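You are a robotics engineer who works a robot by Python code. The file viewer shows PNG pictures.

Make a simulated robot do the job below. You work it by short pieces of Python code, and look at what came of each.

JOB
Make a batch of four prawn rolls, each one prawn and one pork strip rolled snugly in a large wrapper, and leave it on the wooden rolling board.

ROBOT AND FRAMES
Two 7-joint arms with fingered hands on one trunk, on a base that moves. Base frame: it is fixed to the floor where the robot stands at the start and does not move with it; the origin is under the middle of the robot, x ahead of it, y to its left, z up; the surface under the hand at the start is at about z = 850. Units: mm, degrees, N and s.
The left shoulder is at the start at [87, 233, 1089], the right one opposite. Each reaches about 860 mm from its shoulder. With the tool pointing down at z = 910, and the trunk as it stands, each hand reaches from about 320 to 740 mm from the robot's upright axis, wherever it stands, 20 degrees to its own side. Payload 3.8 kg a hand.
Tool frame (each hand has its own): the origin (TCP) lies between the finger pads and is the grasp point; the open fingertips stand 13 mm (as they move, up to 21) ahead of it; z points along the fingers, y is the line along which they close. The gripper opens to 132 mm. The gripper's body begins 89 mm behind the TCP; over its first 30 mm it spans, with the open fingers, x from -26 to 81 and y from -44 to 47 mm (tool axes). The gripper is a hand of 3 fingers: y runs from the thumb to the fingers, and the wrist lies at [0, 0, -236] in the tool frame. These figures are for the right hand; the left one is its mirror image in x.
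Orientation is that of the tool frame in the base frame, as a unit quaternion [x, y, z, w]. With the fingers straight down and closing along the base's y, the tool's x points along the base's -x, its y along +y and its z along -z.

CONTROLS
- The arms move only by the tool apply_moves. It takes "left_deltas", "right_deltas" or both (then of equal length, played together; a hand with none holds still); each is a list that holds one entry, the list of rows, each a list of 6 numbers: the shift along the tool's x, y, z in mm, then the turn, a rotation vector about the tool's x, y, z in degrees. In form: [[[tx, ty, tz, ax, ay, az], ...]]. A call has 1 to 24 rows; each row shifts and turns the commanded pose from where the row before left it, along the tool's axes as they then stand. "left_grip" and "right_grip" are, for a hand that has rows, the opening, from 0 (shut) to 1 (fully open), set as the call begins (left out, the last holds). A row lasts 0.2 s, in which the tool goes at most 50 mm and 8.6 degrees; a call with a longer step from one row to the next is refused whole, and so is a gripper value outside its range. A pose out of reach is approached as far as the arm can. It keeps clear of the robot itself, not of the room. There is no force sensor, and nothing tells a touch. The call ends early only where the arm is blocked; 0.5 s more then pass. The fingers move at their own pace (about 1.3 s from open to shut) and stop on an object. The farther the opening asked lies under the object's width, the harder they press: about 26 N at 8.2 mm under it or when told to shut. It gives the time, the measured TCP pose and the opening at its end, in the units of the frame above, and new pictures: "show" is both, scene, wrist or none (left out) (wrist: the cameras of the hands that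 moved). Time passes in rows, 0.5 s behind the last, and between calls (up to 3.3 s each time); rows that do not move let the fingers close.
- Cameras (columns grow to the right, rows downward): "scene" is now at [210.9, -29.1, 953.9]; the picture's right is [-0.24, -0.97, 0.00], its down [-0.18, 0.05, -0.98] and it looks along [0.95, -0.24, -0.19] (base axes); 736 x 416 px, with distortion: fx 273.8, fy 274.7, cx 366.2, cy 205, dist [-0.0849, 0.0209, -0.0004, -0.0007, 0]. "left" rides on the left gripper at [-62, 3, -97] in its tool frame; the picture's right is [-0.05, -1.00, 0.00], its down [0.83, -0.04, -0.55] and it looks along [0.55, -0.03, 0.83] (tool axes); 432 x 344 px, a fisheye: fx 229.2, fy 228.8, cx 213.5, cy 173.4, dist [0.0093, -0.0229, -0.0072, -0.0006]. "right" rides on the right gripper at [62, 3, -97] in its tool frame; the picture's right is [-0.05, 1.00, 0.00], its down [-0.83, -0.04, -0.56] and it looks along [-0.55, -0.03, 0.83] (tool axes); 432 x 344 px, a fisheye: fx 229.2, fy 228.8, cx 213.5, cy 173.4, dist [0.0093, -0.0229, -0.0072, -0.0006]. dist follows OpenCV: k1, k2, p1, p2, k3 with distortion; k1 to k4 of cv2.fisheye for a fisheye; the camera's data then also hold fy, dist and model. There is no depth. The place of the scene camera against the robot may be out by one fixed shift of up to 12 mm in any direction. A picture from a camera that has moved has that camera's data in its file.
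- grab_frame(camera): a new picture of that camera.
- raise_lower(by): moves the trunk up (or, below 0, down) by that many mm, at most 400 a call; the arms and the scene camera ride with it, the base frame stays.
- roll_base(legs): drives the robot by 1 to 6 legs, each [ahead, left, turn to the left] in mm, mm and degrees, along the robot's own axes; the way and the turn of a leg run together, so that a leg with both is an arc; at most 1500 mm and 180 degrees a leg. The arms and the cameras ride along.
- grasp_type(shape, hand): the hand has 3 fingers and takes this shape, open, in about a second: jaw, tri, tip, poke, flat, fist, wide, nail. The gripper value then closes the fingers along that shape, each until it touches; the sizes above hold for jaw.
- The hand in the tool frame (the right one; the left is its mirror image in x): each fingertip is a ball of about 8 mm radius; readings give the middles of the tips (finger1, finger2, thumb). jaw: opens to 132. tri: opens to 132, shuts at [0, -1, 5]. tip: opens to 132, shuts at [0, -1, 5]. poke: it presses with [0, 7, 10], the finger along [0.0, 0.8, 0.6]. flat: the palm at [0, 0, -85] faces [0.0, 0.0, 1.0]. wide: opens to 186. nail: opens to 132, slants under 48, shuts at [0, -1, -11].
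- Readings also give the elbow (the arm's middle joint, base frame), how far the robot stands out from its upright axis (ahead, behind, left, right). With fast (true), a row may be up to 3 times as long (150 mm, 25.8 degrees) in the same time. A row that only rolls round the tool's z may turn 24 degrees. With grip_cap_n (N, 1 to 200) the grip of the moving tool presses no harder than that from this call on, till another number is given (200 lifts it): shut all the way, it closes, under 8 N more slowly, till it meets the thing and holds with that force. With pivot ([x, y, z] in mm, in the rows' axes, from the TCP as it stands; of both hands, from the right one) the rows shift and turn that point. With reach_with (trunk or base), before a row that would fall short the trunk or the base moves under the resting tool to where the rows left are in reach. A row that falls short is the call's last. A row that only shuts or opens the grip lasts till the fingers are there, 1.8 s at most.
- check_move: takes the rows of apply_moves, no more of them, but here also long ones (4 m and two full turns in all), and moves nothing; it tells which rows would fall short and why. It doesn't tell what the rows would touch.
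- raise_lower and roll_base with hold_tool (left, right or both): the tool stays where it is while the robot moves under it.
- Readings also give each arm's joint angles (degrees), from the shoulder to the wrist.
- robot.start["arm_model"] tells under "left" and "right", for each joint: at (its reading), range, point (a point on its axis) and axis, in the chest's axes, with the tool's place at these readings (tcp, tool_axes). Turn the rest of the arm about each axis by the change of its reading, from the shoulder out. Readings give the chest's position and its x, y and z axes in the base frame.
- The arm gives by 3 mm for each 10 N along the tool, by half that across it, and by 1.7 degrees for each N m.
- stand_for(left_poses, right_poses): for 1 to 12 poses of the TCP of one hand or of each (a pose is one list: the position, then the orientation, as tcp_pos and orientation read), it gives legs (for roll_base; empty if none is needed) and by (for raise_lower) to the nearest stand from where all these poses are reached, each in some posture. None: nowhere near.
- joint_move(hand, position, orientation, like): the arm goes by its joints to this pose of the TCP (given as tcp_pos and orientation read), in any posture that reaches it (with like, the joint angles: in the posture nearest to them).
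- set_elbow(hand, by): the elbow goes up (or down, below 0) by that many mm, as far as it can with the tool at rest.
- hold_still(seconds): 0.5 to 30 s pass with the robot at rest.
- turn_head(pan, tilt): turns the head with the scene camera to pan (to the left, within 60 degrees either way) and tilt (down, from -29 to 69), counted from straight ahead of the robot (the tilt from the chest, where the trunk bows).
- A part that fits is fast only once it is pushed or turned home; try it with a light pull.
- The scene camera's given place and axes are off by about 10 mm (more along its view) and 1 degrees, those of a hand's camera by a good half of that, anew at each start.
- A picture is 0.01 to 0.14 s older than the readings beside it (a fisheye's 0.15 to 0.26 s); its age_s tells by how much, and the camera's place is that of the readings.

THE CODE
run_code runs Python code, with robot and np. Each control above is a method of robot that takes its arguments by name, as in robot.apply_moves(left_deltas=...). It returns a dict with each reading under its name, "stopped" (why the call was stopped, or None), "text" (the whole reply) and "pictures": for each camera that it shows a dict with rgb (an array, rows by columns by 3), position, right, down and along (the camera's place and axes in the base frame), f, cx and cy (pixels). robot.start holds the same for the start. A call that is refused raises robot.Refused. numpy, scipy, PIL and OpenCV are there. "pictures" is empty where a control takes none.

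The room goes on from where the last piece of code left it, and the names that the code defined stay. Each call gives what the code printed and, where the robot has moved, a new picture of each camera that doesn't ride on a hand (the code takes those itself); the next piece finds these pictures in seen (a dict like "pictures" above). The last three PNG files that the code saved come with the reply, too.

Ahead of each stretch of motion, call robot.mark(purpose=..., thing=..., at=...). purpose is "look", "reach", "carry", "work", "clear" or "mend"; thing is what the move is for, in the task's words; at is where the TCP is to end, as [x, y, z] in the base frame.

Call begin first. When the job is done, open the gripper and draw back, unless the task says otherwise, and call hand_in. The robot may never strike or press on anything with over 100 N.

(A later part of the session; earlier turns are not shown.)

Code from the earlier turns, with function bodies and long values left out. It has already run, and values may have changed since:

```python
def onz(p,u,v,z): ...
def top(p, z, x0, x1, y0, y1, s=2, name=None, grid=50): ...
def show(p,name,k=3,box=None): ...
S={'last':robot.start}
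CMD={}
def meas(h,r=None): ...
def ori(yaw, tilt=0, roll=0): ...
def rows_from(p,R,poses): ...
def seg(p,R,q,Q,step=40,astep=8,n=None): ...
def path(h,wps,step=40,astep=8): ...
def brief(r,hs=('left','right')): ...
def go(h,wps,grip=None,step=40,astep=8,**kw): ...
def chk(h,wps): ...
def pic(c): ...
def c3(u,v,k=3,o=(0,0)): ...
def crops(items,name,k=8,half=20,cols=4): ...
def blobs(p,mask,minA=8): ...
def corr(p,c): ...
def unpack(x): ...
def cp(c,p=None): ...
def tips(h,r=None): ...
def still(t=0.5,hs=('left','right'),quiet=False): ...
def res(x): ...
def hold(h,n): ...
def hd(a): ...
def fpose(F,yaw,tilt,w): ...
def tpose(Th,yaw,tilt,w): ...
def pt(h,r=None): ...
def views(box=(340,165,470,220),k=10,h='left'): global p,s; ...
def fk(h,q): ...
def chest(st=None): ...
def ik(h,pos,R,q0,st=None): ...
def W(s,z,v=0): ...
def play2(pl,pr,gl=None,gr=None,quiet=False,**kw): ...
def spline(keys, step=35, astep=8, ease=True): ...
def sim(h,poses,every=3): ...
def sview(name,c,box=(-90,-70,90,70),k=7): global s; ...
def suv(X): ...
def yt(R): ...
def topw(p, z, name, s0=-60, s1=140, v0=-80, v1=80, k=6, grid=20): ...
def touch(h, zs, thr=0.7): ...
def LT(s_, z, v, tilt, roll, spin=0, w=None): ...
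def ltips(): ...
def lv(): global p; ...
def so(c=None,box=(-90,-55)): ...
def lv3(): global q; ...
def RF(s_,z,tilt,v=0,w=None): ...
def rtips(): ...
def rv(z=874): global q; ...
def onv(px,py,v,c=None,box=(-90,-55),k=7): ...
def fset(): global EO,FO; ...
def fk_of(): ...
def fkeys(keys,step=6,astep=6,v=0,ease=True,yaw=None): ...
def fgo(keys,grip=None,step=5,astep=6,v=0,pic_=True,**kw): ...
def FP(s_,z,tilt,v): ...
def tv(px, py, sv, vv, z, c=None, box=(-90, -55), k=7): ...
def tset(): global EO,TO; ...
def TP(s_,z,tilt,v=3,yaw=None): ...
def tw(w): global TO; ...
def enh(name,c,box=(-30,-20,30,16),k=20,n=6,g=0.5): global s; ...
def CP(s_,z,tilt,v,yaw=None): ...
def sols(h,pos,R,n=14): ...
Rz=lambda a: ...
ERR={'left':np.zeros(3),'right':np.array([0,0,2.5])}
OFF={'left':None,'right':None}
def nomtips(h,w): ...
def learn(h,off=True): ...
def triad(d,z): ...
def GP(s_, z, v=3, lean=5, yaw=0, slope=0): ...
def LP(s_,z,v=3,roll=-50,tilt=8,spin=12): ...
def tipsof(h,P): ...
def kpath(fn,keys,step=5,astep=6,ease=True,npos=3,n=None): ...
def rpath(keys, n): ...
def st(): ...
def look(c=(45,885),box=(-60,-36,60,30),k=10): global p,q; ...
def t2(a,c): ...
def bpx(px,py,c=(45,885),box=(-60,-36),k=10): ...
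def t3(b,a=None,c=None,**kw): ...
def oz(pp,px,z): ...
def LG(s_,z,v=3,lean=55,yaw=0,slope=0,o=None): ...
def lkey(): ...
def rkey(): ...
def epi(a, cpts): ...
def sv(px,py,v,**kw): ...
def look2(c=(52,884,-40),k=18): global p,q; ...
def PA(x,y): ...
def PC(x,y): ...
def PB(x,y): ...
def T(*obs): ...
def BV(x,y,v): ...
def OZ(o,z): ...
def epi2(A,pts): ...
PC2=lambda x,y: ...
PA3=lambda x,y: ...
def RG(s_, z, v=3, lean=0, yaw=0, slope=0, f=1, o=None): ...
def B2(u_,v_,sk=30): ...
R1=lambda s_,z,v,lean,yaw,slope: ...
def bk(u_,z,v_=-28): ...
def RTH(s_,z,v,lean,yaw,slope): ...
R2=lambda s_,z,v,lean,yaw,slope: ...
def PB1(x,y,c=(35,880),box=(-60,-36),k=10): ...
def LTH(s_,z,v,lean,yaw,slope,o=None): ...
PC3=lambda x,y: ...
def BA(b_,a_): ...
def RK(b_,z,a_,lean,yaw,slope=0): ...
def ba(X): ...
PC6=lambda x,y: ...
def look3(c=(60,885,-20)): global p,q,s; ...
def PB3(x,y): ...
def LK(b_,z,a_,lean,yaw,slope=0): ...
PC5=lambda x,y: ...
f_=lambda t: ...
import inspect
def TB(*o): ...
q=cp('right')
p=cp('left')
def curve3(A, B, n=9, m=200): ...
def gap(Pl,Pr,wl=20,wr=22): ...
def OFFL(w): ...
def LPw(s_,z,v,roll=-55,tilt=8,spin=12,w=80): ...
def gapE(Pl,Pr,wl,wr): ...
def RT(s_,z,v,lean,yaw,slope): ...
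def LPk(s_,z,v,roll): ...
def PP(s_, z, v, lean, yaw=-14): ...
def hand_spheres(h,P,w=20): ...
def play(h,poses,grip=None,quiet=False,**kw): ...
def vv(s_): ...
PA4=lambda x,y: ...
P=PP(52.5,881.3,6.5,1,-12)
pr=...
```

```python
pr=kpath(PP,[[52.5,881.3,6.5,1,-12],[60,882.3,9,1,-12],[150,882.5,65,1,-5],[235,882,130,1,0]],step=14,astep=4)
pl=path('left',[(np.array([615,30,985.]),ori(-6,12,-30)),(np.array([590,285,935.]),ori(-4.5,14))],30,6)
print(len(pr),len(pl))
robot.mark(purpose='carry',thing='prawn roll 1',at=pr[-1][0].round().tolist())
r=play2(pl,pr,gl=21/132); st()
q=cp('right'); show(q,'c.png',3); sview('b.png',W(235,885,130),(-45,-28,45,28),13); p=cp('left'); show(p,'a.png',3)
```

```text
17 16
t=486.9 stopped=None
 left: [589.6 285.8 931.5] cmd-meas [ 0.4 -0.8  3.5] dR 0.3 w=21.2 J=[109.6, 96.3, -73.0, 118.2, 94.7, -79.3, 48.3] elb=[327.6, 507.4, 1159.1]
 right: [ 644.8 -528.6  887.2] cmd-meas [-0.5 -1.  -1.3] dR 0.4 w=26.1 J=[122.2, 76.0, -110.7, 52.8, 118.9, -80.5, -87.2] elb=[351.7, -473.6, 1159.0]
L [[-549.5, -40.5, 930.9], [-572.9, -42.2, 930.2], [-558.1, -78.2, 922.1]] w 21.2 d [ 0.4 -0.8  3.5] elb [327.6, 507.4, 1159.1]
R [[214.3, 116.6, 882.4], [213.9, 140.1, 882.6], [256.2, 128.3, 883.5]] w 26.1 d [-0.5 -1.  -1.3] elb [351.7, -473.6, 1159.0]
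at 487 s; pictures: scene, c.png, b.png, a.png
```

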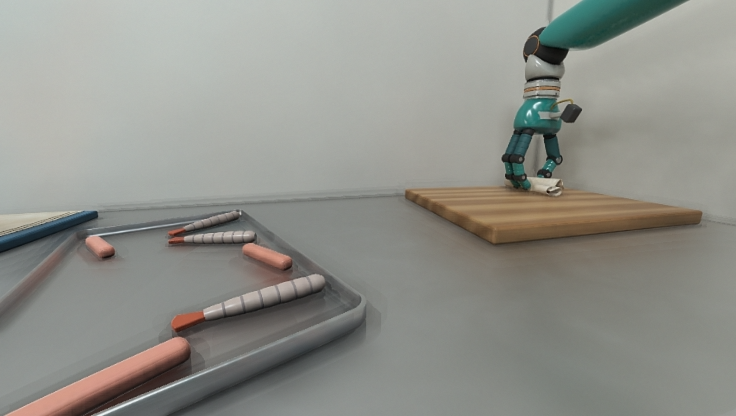

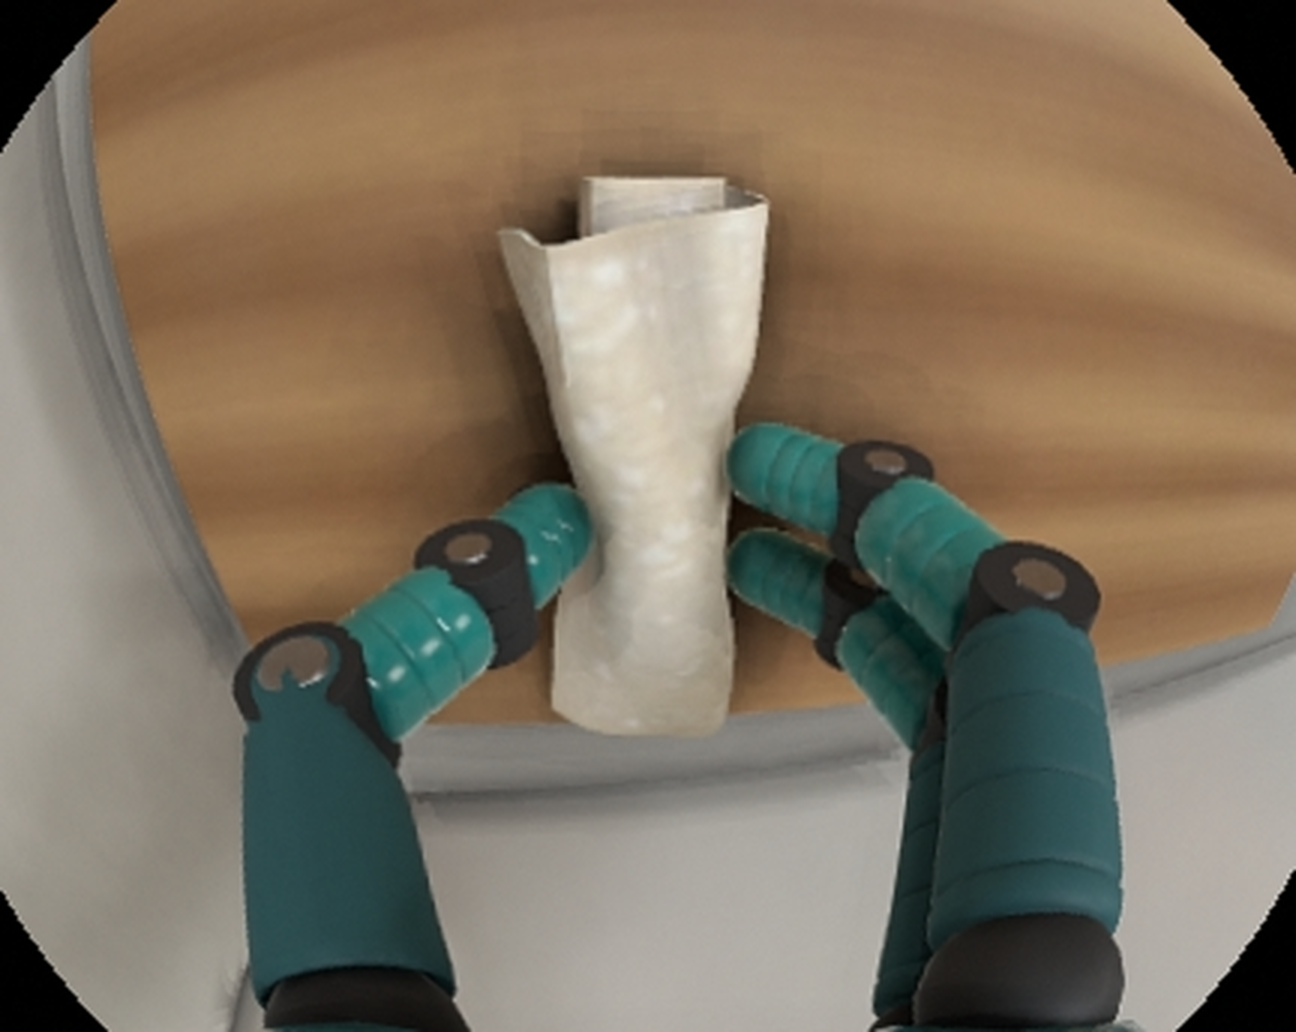

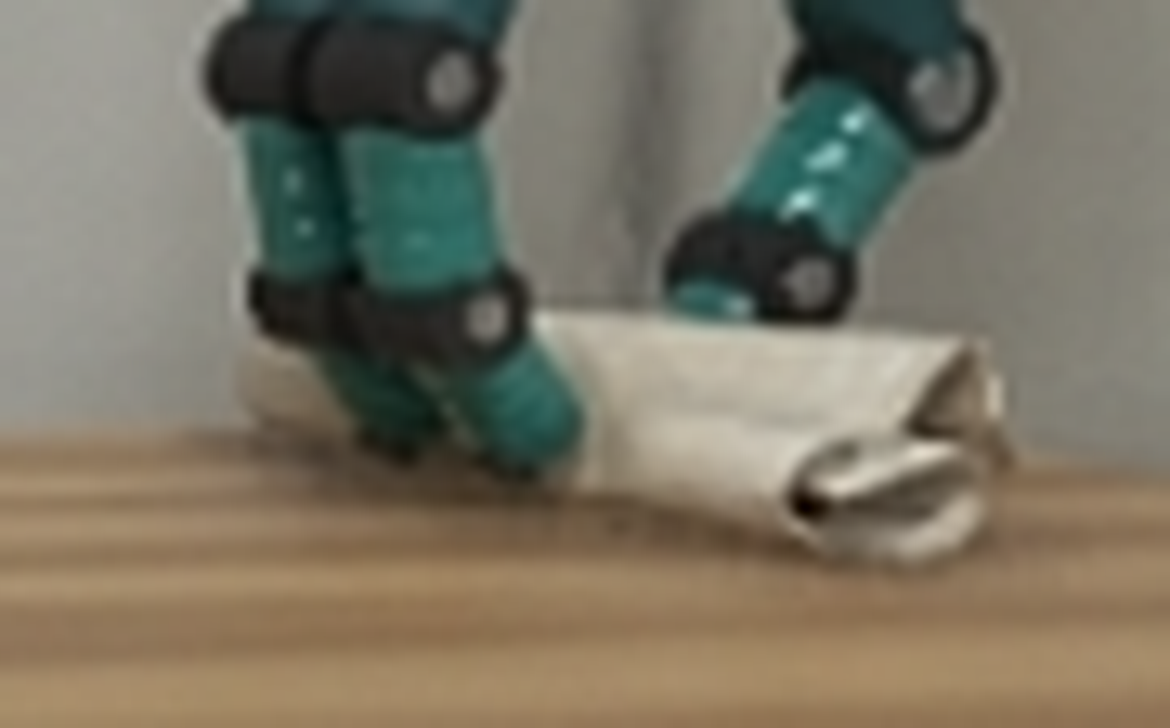

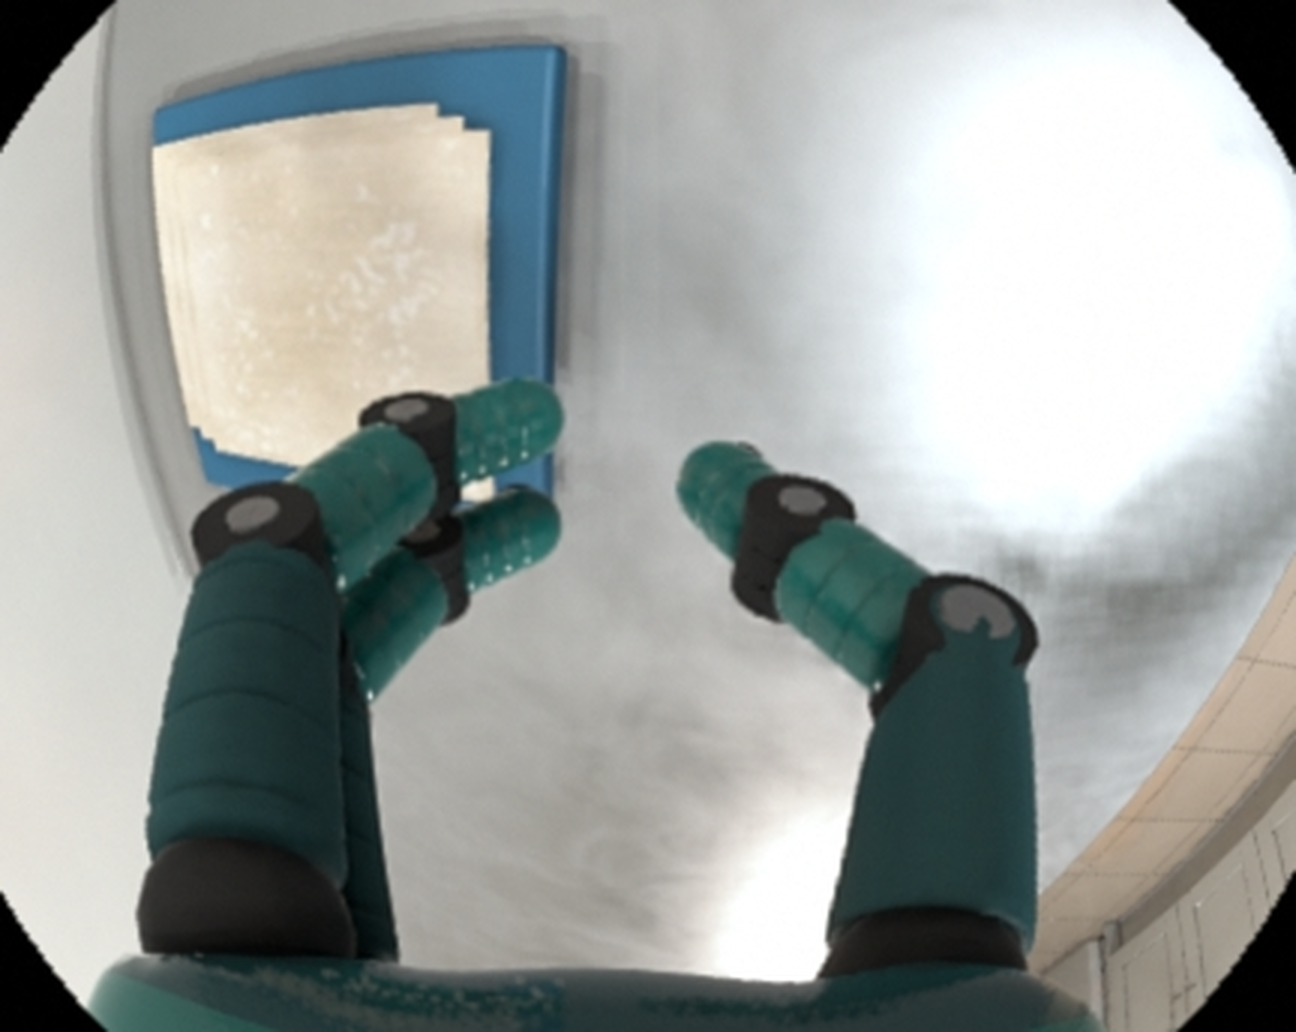

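```python
P=PP(235,880.6,128,1,0)
robot.mark(purpose='clear',thing='prawn roll 1',at=PP(235,930,120,0,0)[0].round().tolist())
r=play('right',[P],quiet=True)
r=play('right',[P,P,PP(235,884,128,1,0),PP(235,895,128,1,0),PP(235,912,126,0,0),PP(233,930,120,0,0)],grip=48/132,grip_cap_n=200); st()
q=cp('right'); show(q,'c.png',3); sview('b.png',W(235,885,130),(-45,-28,45,28),13); topw(q,880,'a.png',170,300,50,220,6,10)
```

```text
t=489.8 stopped=None
 right: [ 635.5 -525.3  933.5] cmd-meas [-0.7 -0.6  0.4] dR 0.2 w=48.4 J=[129.7, 78.8, -112.4, 56.8, 116.7, -84.8, -84.5] elb=[339.3, -480.1, 1181.3]
L [[-549.3, -40.2, 931.3], [-572.6, -41.9, 930.7], [-557.8, -77.9, 922.5]] w 21.2 d [ 0.2 -0.5  3.1] elb [322.7, 505.1, 1159.0]
R [[200.9, 107.3, 928.1], [200.7, 131.1, 928.3], [267.1, 119.3, 929.9]] w 48.4 d [-0.7 -0.6  0.4] elb [339.3, -480.1, 1181.3]
at 490 s; pictures: scene, c.png, b.png, a.png
```

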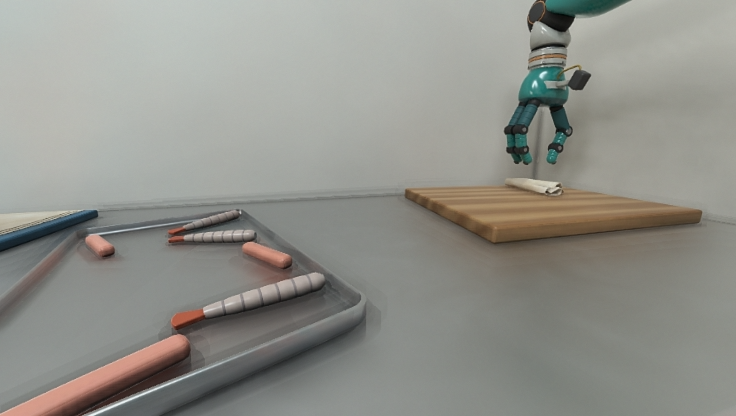

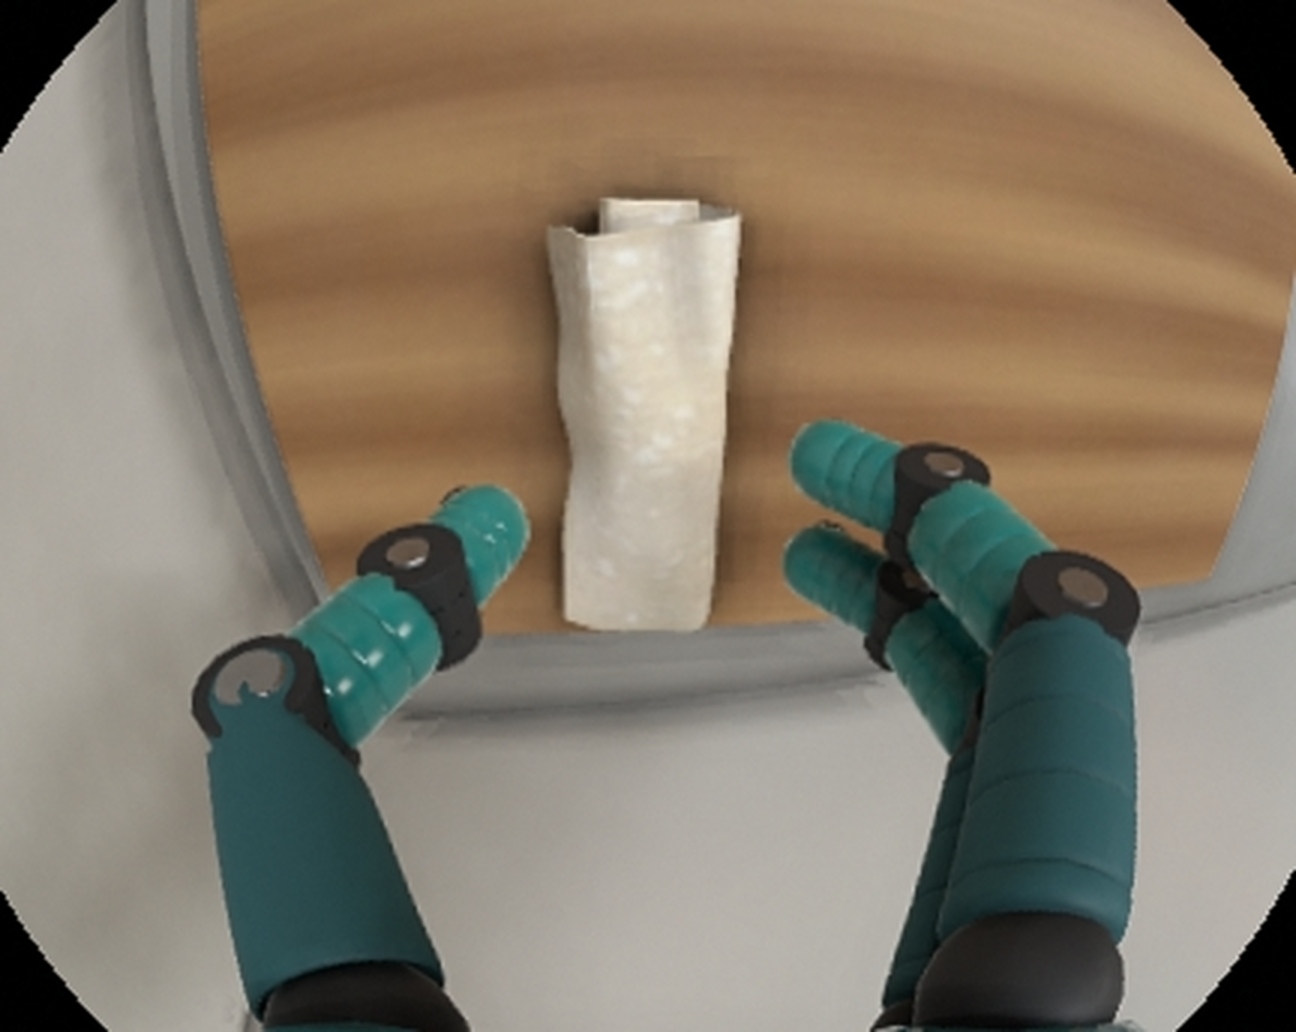

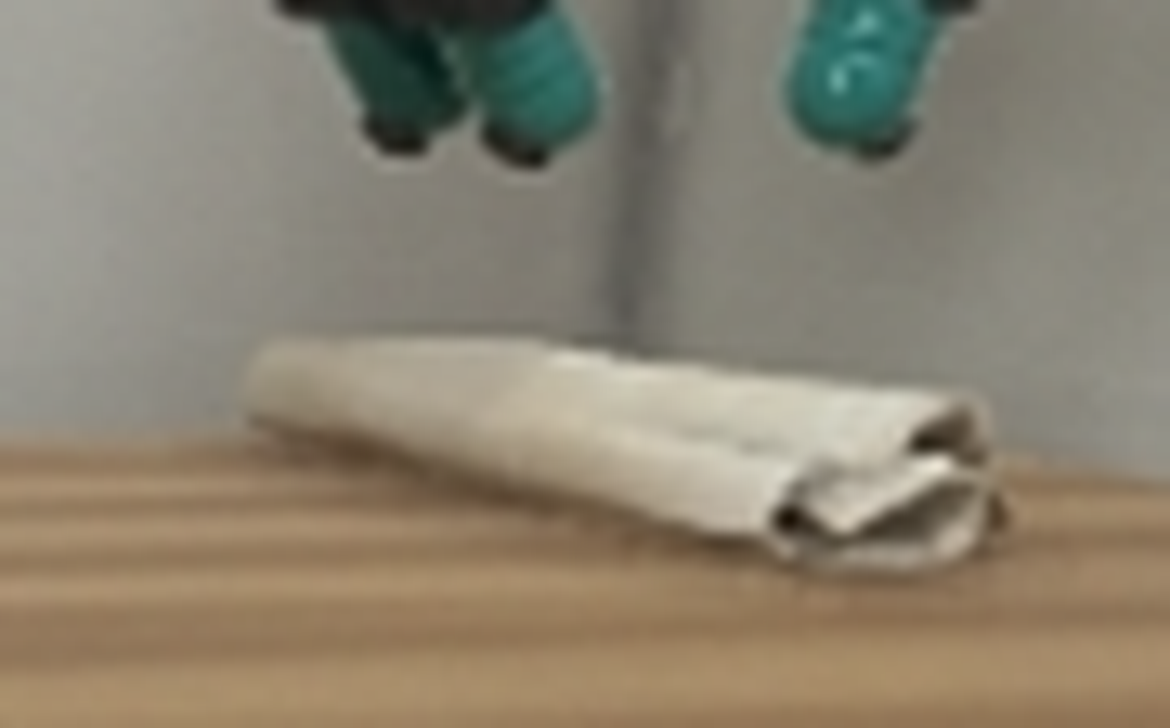

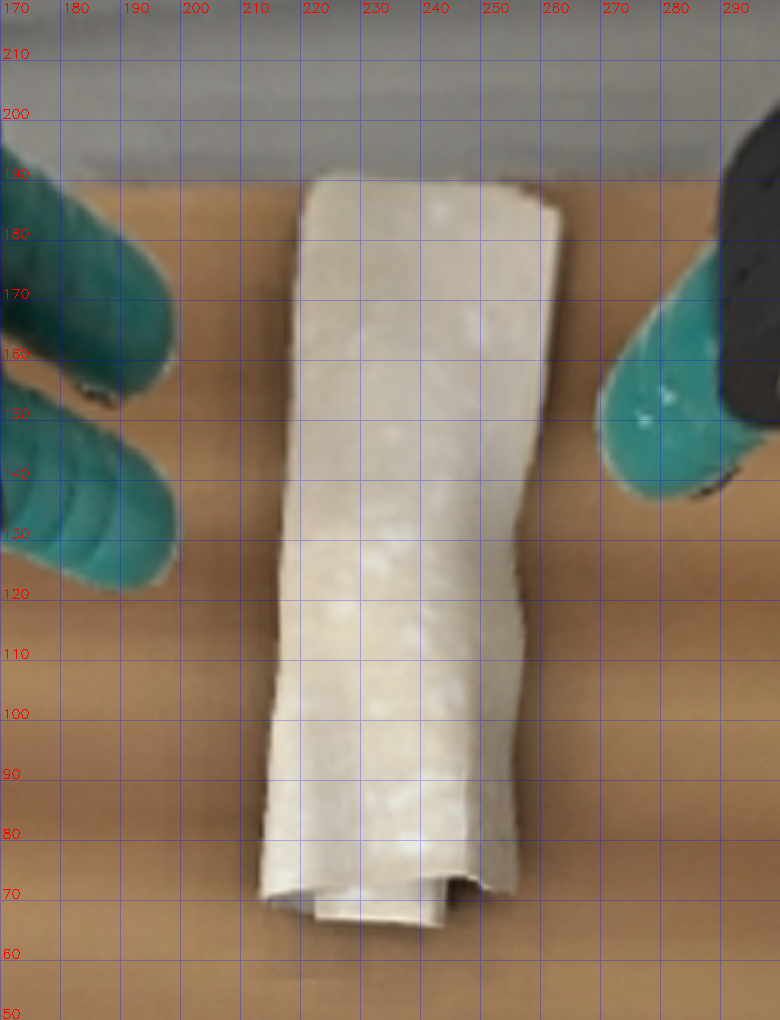

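```python
p=cp('left'); top(p,863,610,800,180,380,5,'a.png',10)
for nm,(x,y),z in (('top NR',(490,130),864),('2nd NR',(464,116),862.5),('3rd NR',(438,103),861),('edge mid',(490,350),864),('top NL',(494,498),864),('board NR',(563,48),860),('board mid',(552,350),860)):
    print(nm,onz(*PA3(x,y),z).round(1))
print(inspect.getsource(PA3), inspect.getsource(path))
```

```text
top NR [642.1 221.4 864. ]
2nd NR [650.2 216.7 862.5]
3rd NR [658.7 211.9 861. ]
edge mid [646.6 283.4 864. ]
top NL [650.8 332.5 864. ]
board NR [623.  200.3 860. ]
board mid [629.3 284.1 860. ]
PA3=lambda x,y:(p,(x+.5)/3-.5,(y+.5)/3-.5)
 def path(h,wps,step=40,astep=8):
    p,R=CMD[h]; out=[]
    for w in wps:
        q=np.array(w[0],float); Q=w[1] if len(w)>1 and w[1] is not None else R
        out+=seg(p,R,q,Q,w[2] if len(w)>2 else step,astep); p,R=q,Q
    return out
at 490 s; pictures: a.png
```

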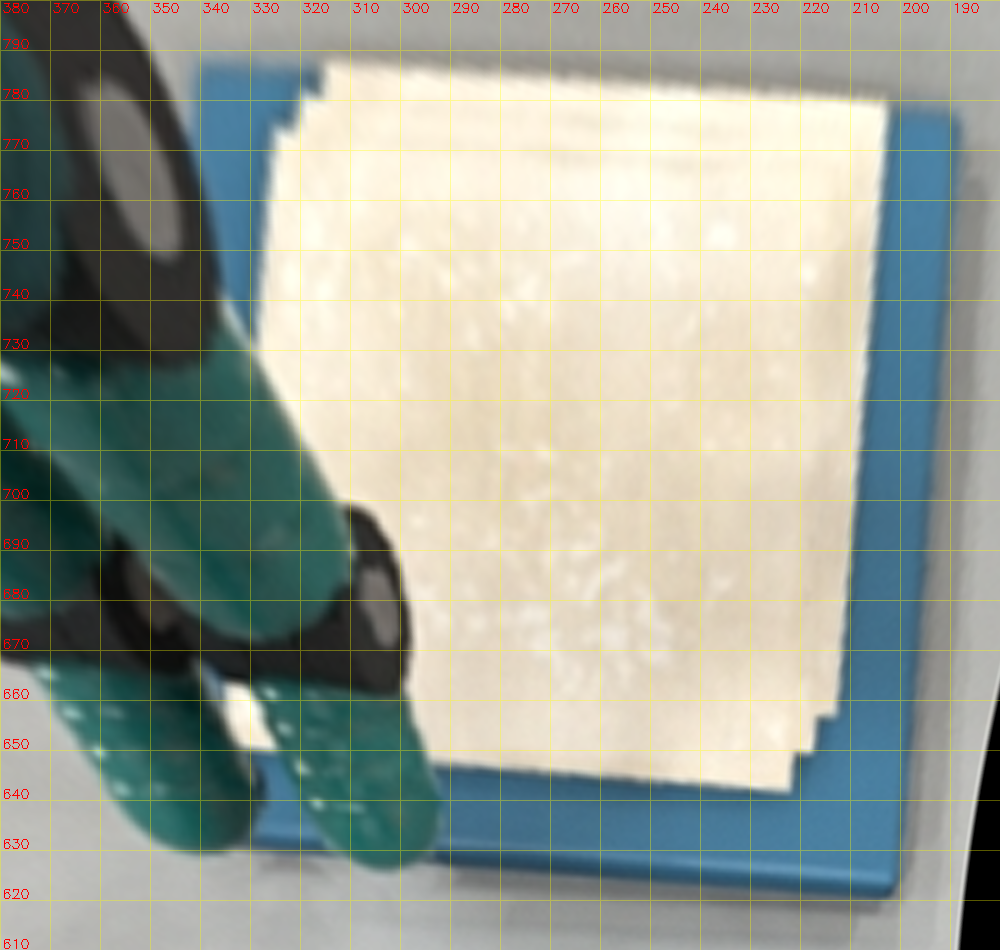

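```python
learn('left'); print(ERR['left'],OFF['left'])
HD=np.array([np.cos(np.radians(-4.5)),np.sin(np.radians(-4.5)),0])
def FP(x,z,tilt,y0,w=None):
    # left: middle of the two finger balls at x (on the line through (646.5,y0)), height z
    R=ori(-4.5,tilt); o=(OFF['left'][0]+OFF['left'][1])/2 if w is None else np.array([0,8.3+w/2,5])
    F=np.array([646.5,y0,z])+HD*(x-646.5)/HD[0]
    return (F+ERR['left']-R.apply(o),R)
def ft():
    T_=np.array(tips('left')); print('F',((T_[0]+T_[1])/2).round(1),'dz',round(T_[0][2]-T_[1][2],1),'thumb',T_[2].round(1),'w',S['last']['left_grip_width'],'d',(CMD['left'][0]-meas('left')[0]).round(1))
Y0=278.5
pl=path('left',[FP(660,895,6,Y0),FP(667.4,878,4,Y0)],14,5)
robot.mark(purpose='reach',thing='wrapper 2',at=pl[-1][0].round().tolist())
r=play('left',pl,quiet=True); ft(); learn('left',off=False)
r=play('left',path('left',[FP(667.4,872,4,Y0)],3),quiet=True); ft()
p=cp('left'); show(p,'a.png',5,(90,90,330,260))
```

```text
[ 0.2 -0.5  3.1] [[-11.4  18.    5.1]
 [ 12.   18.2   5.7]
 [  0.4 -19.8   4.8]]
F [667.4 277.2 878.1] dz 0.7 thumb [629.7 280.3 876.2] w 21.3 d [ 0.2 -0.9  2.9]
F [667.7 275.1 873.3] dz 0.7 thumb [630.  278.1 871.2] w 21.3 d [-0.1  0.9  1.6]
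at 493 s; pictures: scene, a.png
```

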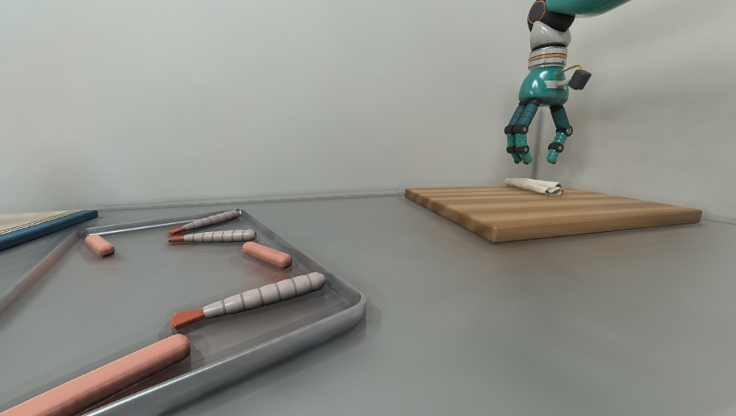

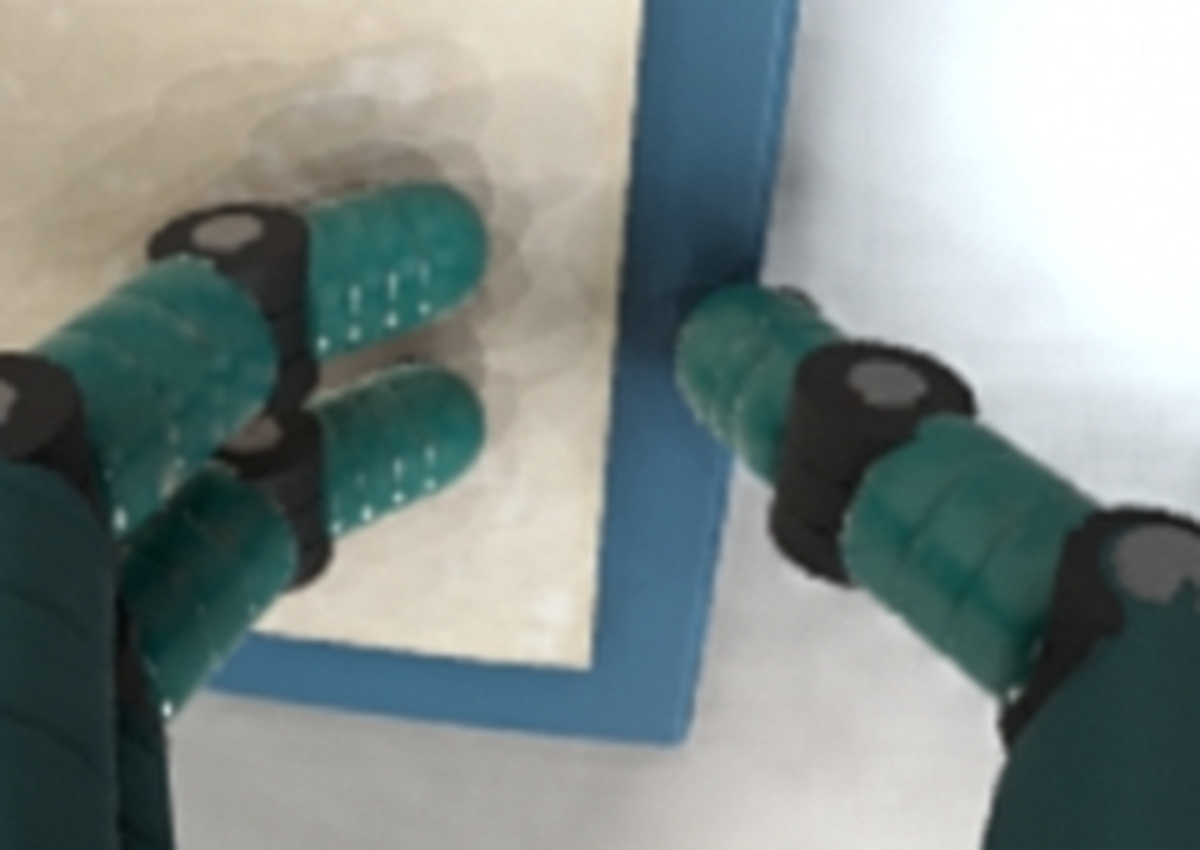

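```python
robot.mark(purpose='work',thing='wrapper 2',at=FP(637,870.3,14,Y0)[0].round().tolist())
r=play('left',path('left',[FP(666,871.3,4.5,Y0),FP(655,871,8,Y0)],4,3),quiet=True); ft()
p=cp('left'); show(p,'c.png',5,(90,90,330,260)); top(p,863,600,720,190,360,6,'a.png',10)
```

```text
F [658.4 276.2 872.8] dz 0.8 thumb [619.1 278.5 868.5] w 21.2 d [-1.2  0.4  1.7]
at 494 s; pictures: scene, c.png, a.png
```

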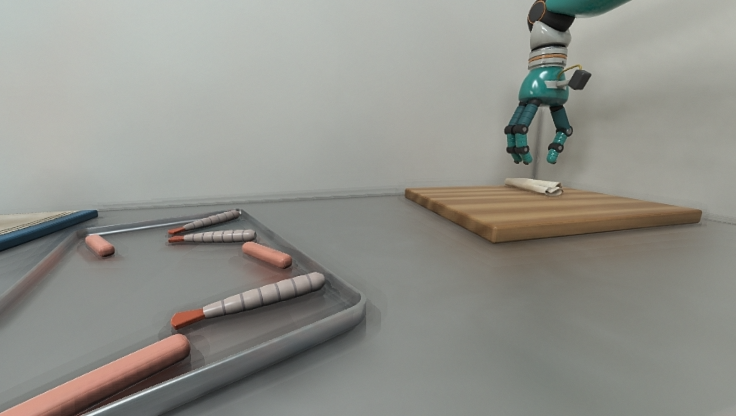

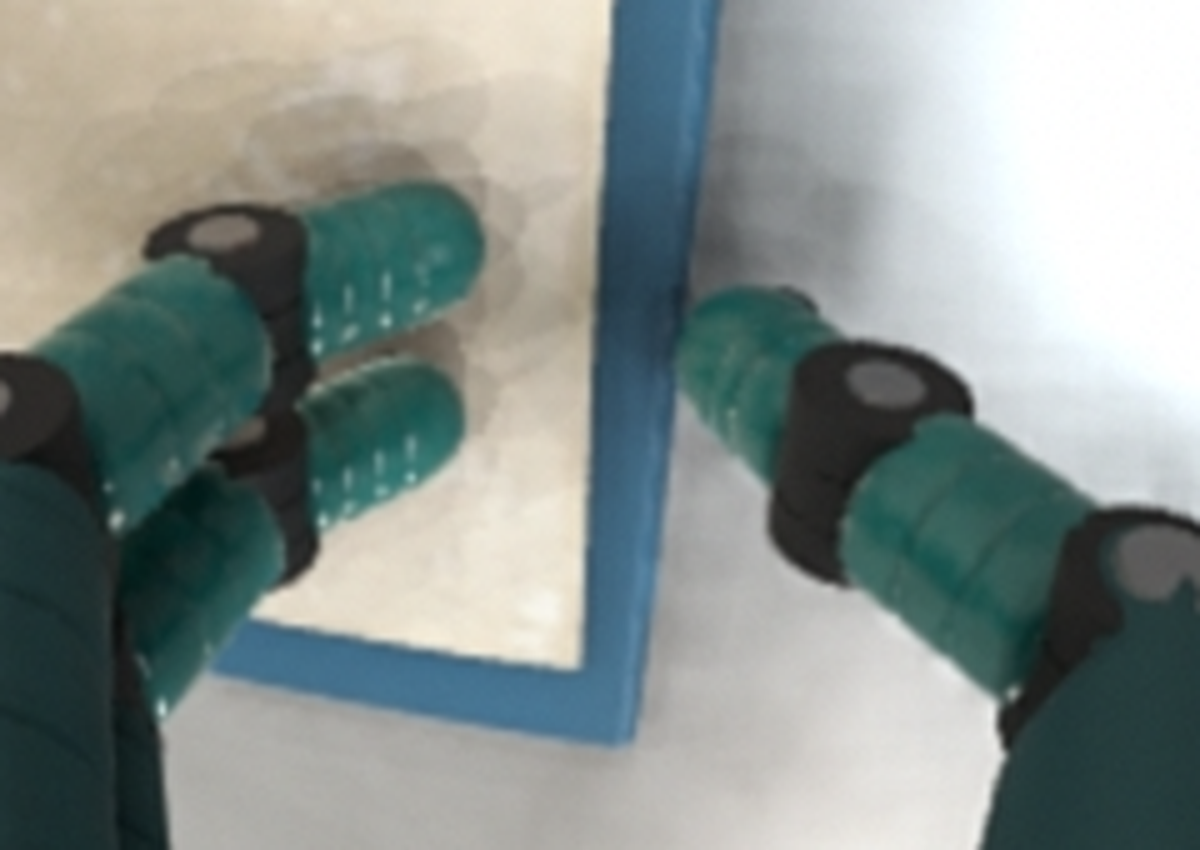

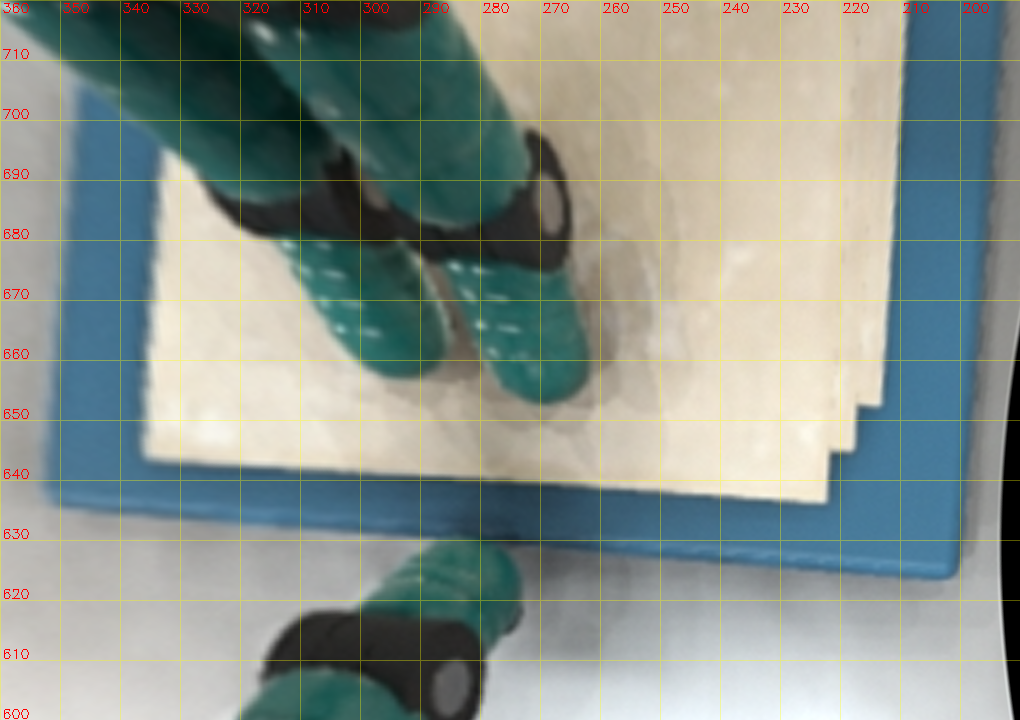

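```python
robot.mark(purpose='mend',thing='wrapper 2',at=FP(648,871,8,Y0)[0].round().tolist())
pl=path('left',[FP(668,871,4,Y0),FP(667,877,4,Y0),FP(650,877,8,Y0)],4.5,3)
r=play('left',pl,quiet=True); ft(); learn('left',off=False)
p=cp('left'); top(p,862,600,720,190,360,6,'a.png',10)
```

```text
F [650.3 277.  876.7] dz 0.2 thumb [612.  280.5 873.3] w 20.7 d [0.4 0.2 3. ]
at 496 s; pictures: scene, a.png
```

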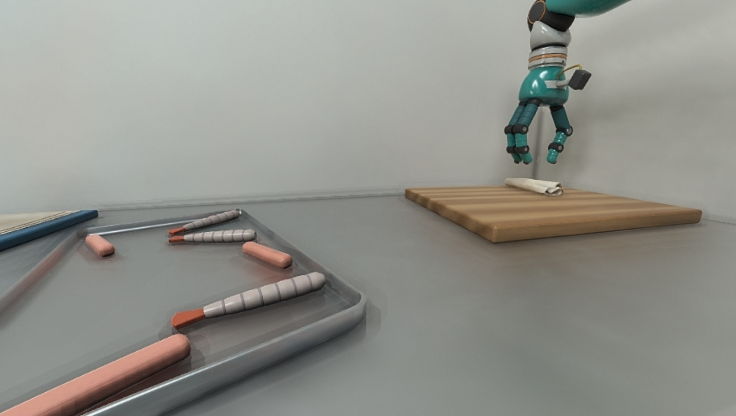

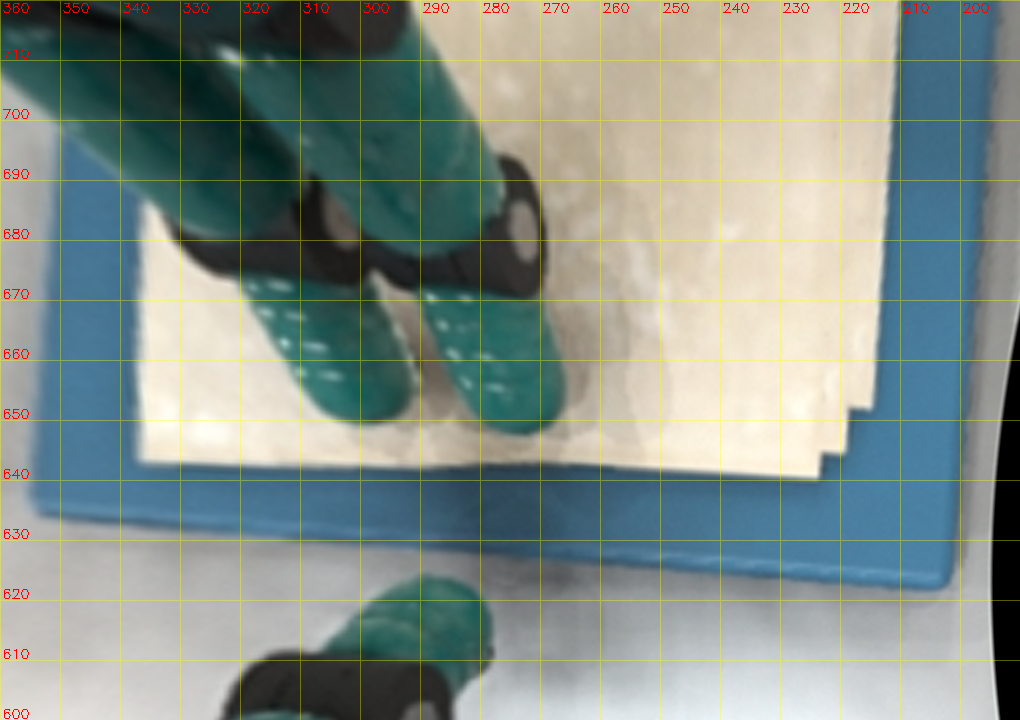

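```python
Y0=280
robot.mark(purpose='work',thing='wrapper 2',at=FP(630,869.5,8,Y0)[0].round().tolist())
r=play('left',path('left',[FP(643.5,875,8,Y0),FP(643,869.8,8,Y0)],4,3),quiet=True); ft()
r=play('left',path('left',[FP(628.5,869.3,8,Y0)],4,3),quiet=True); ft()
p=cp('left'); top(p,861.5,600,720,190,360,6,'a.png',10); show(p,'c.png',5,(90,90,330,260))
```

```text
F [640.6 278.4 871.5] dz 0.4 thumb [602.2 282.6 868. ] w 20.9 d [3.3 1.3 1.1]
F [627.  279.5 871.1] dz -1.2 thumb [588.9 283.8 867.5] w 20.5 d [2.2 1.2 1. ]
at 499 s; pictures: scene, a.png, c.png
```

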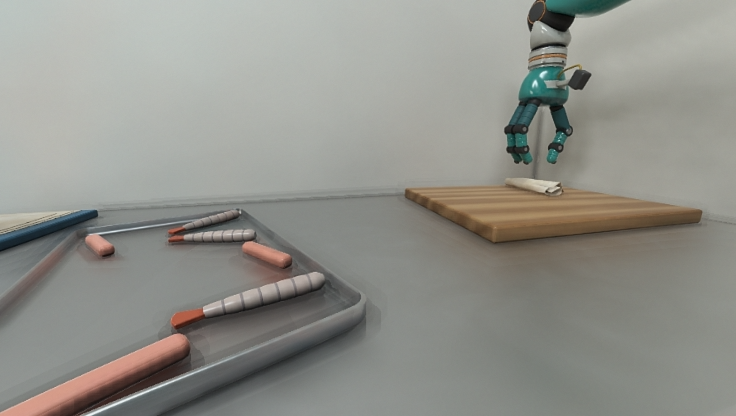

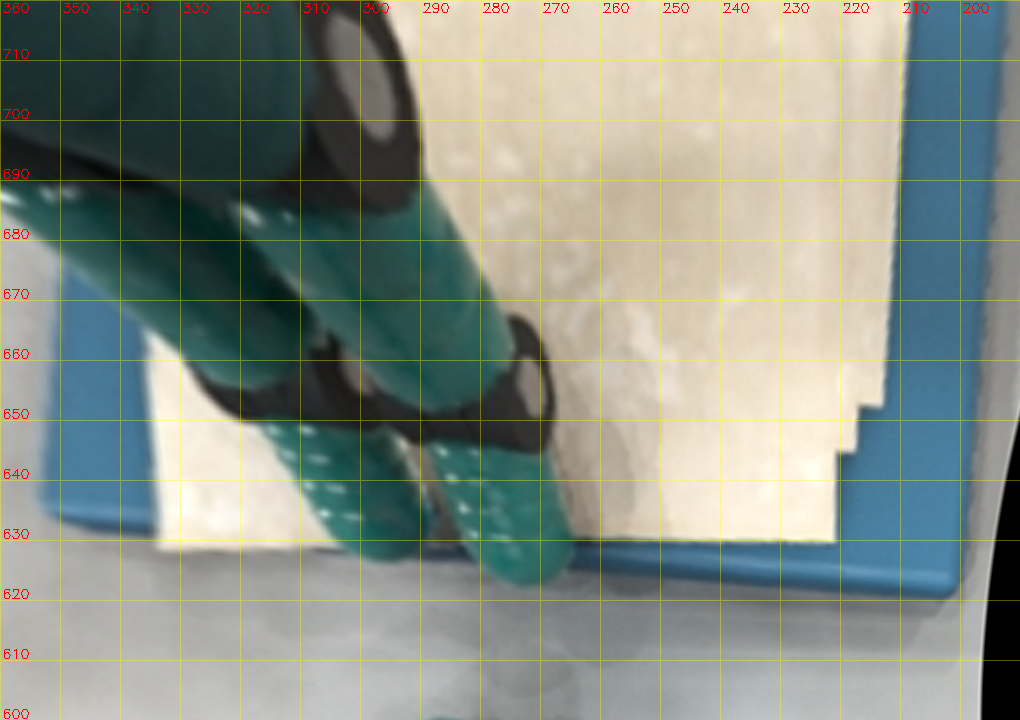

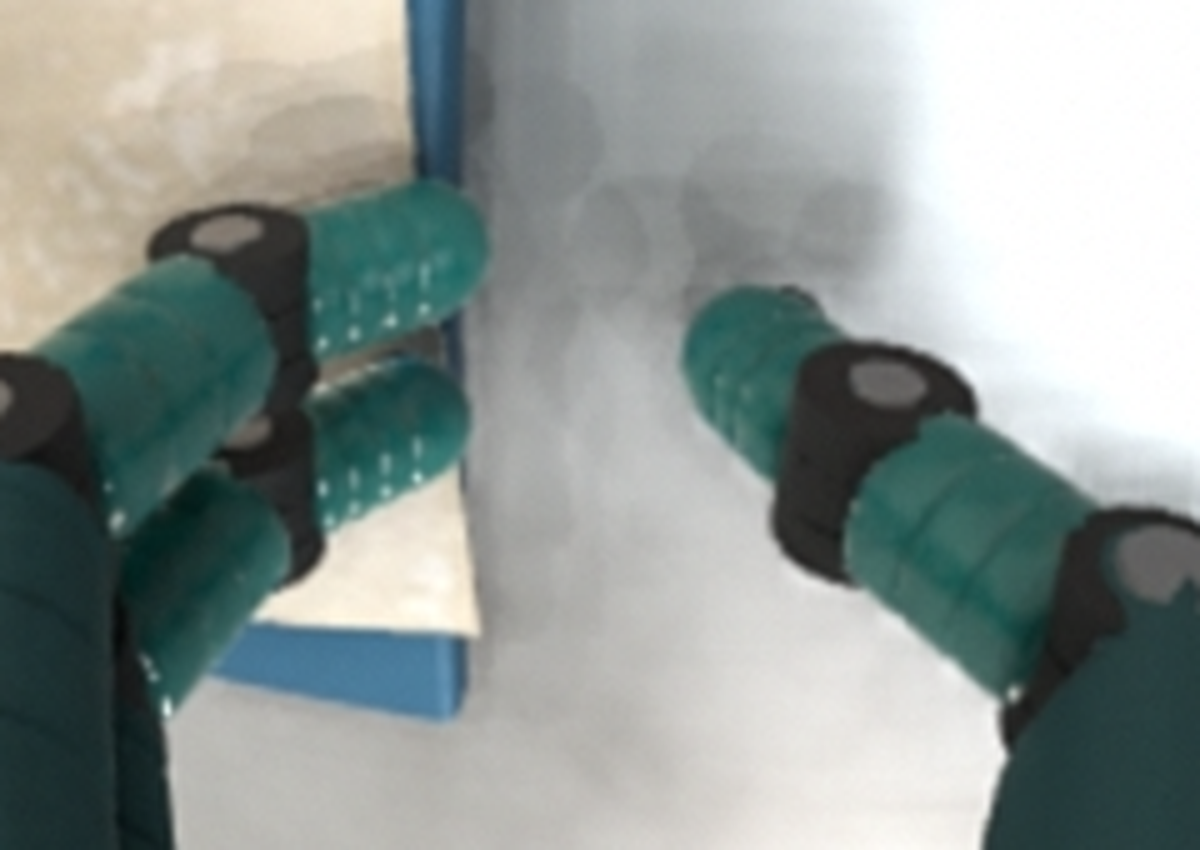

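```python
learn('left',off=False); ERR['left'][2]=2.9; ERR['left'][:2]=[2.2,1.0]
def FP(x,z,tilt,y,yaw=-2,w=None):
    R=ori(yaw,tilt); o=(OFF['left'][0]+OFF['left'][1])/2 if w is None else np.array([0,8.3+w/2,5])
    return (np.array([x,y,z])+ERR['left']-R.apply(o),R)
r=play('left',path('left',[FP(628,876,8,278.5),FP(641,876,9,278),FP(643,869.8,10,278)],6,3),quiet=True); ft()
r=play('left',path('left',[FP(629,869.3,12,278.5)],4,3),quiet=True); ft()
p=cp('left'); top(p,861,600,720,190,360,6,'a.png',10); show(p,'c.png',5,(90,90,330,260))
```

```text
F [643.6 277.8 872.6] dz 0.5 thumb [606.3 280.2 866.7] w 20.5 d [1.1 0.5 0.9]
F [632.8 279.7 871.8] dz 0.2 thumb [593.6 281.3 864.9] w 22.0 d [ 0.1 -0.1  0.8]
at 502 s; pictures: scene, a.png, c.png
```

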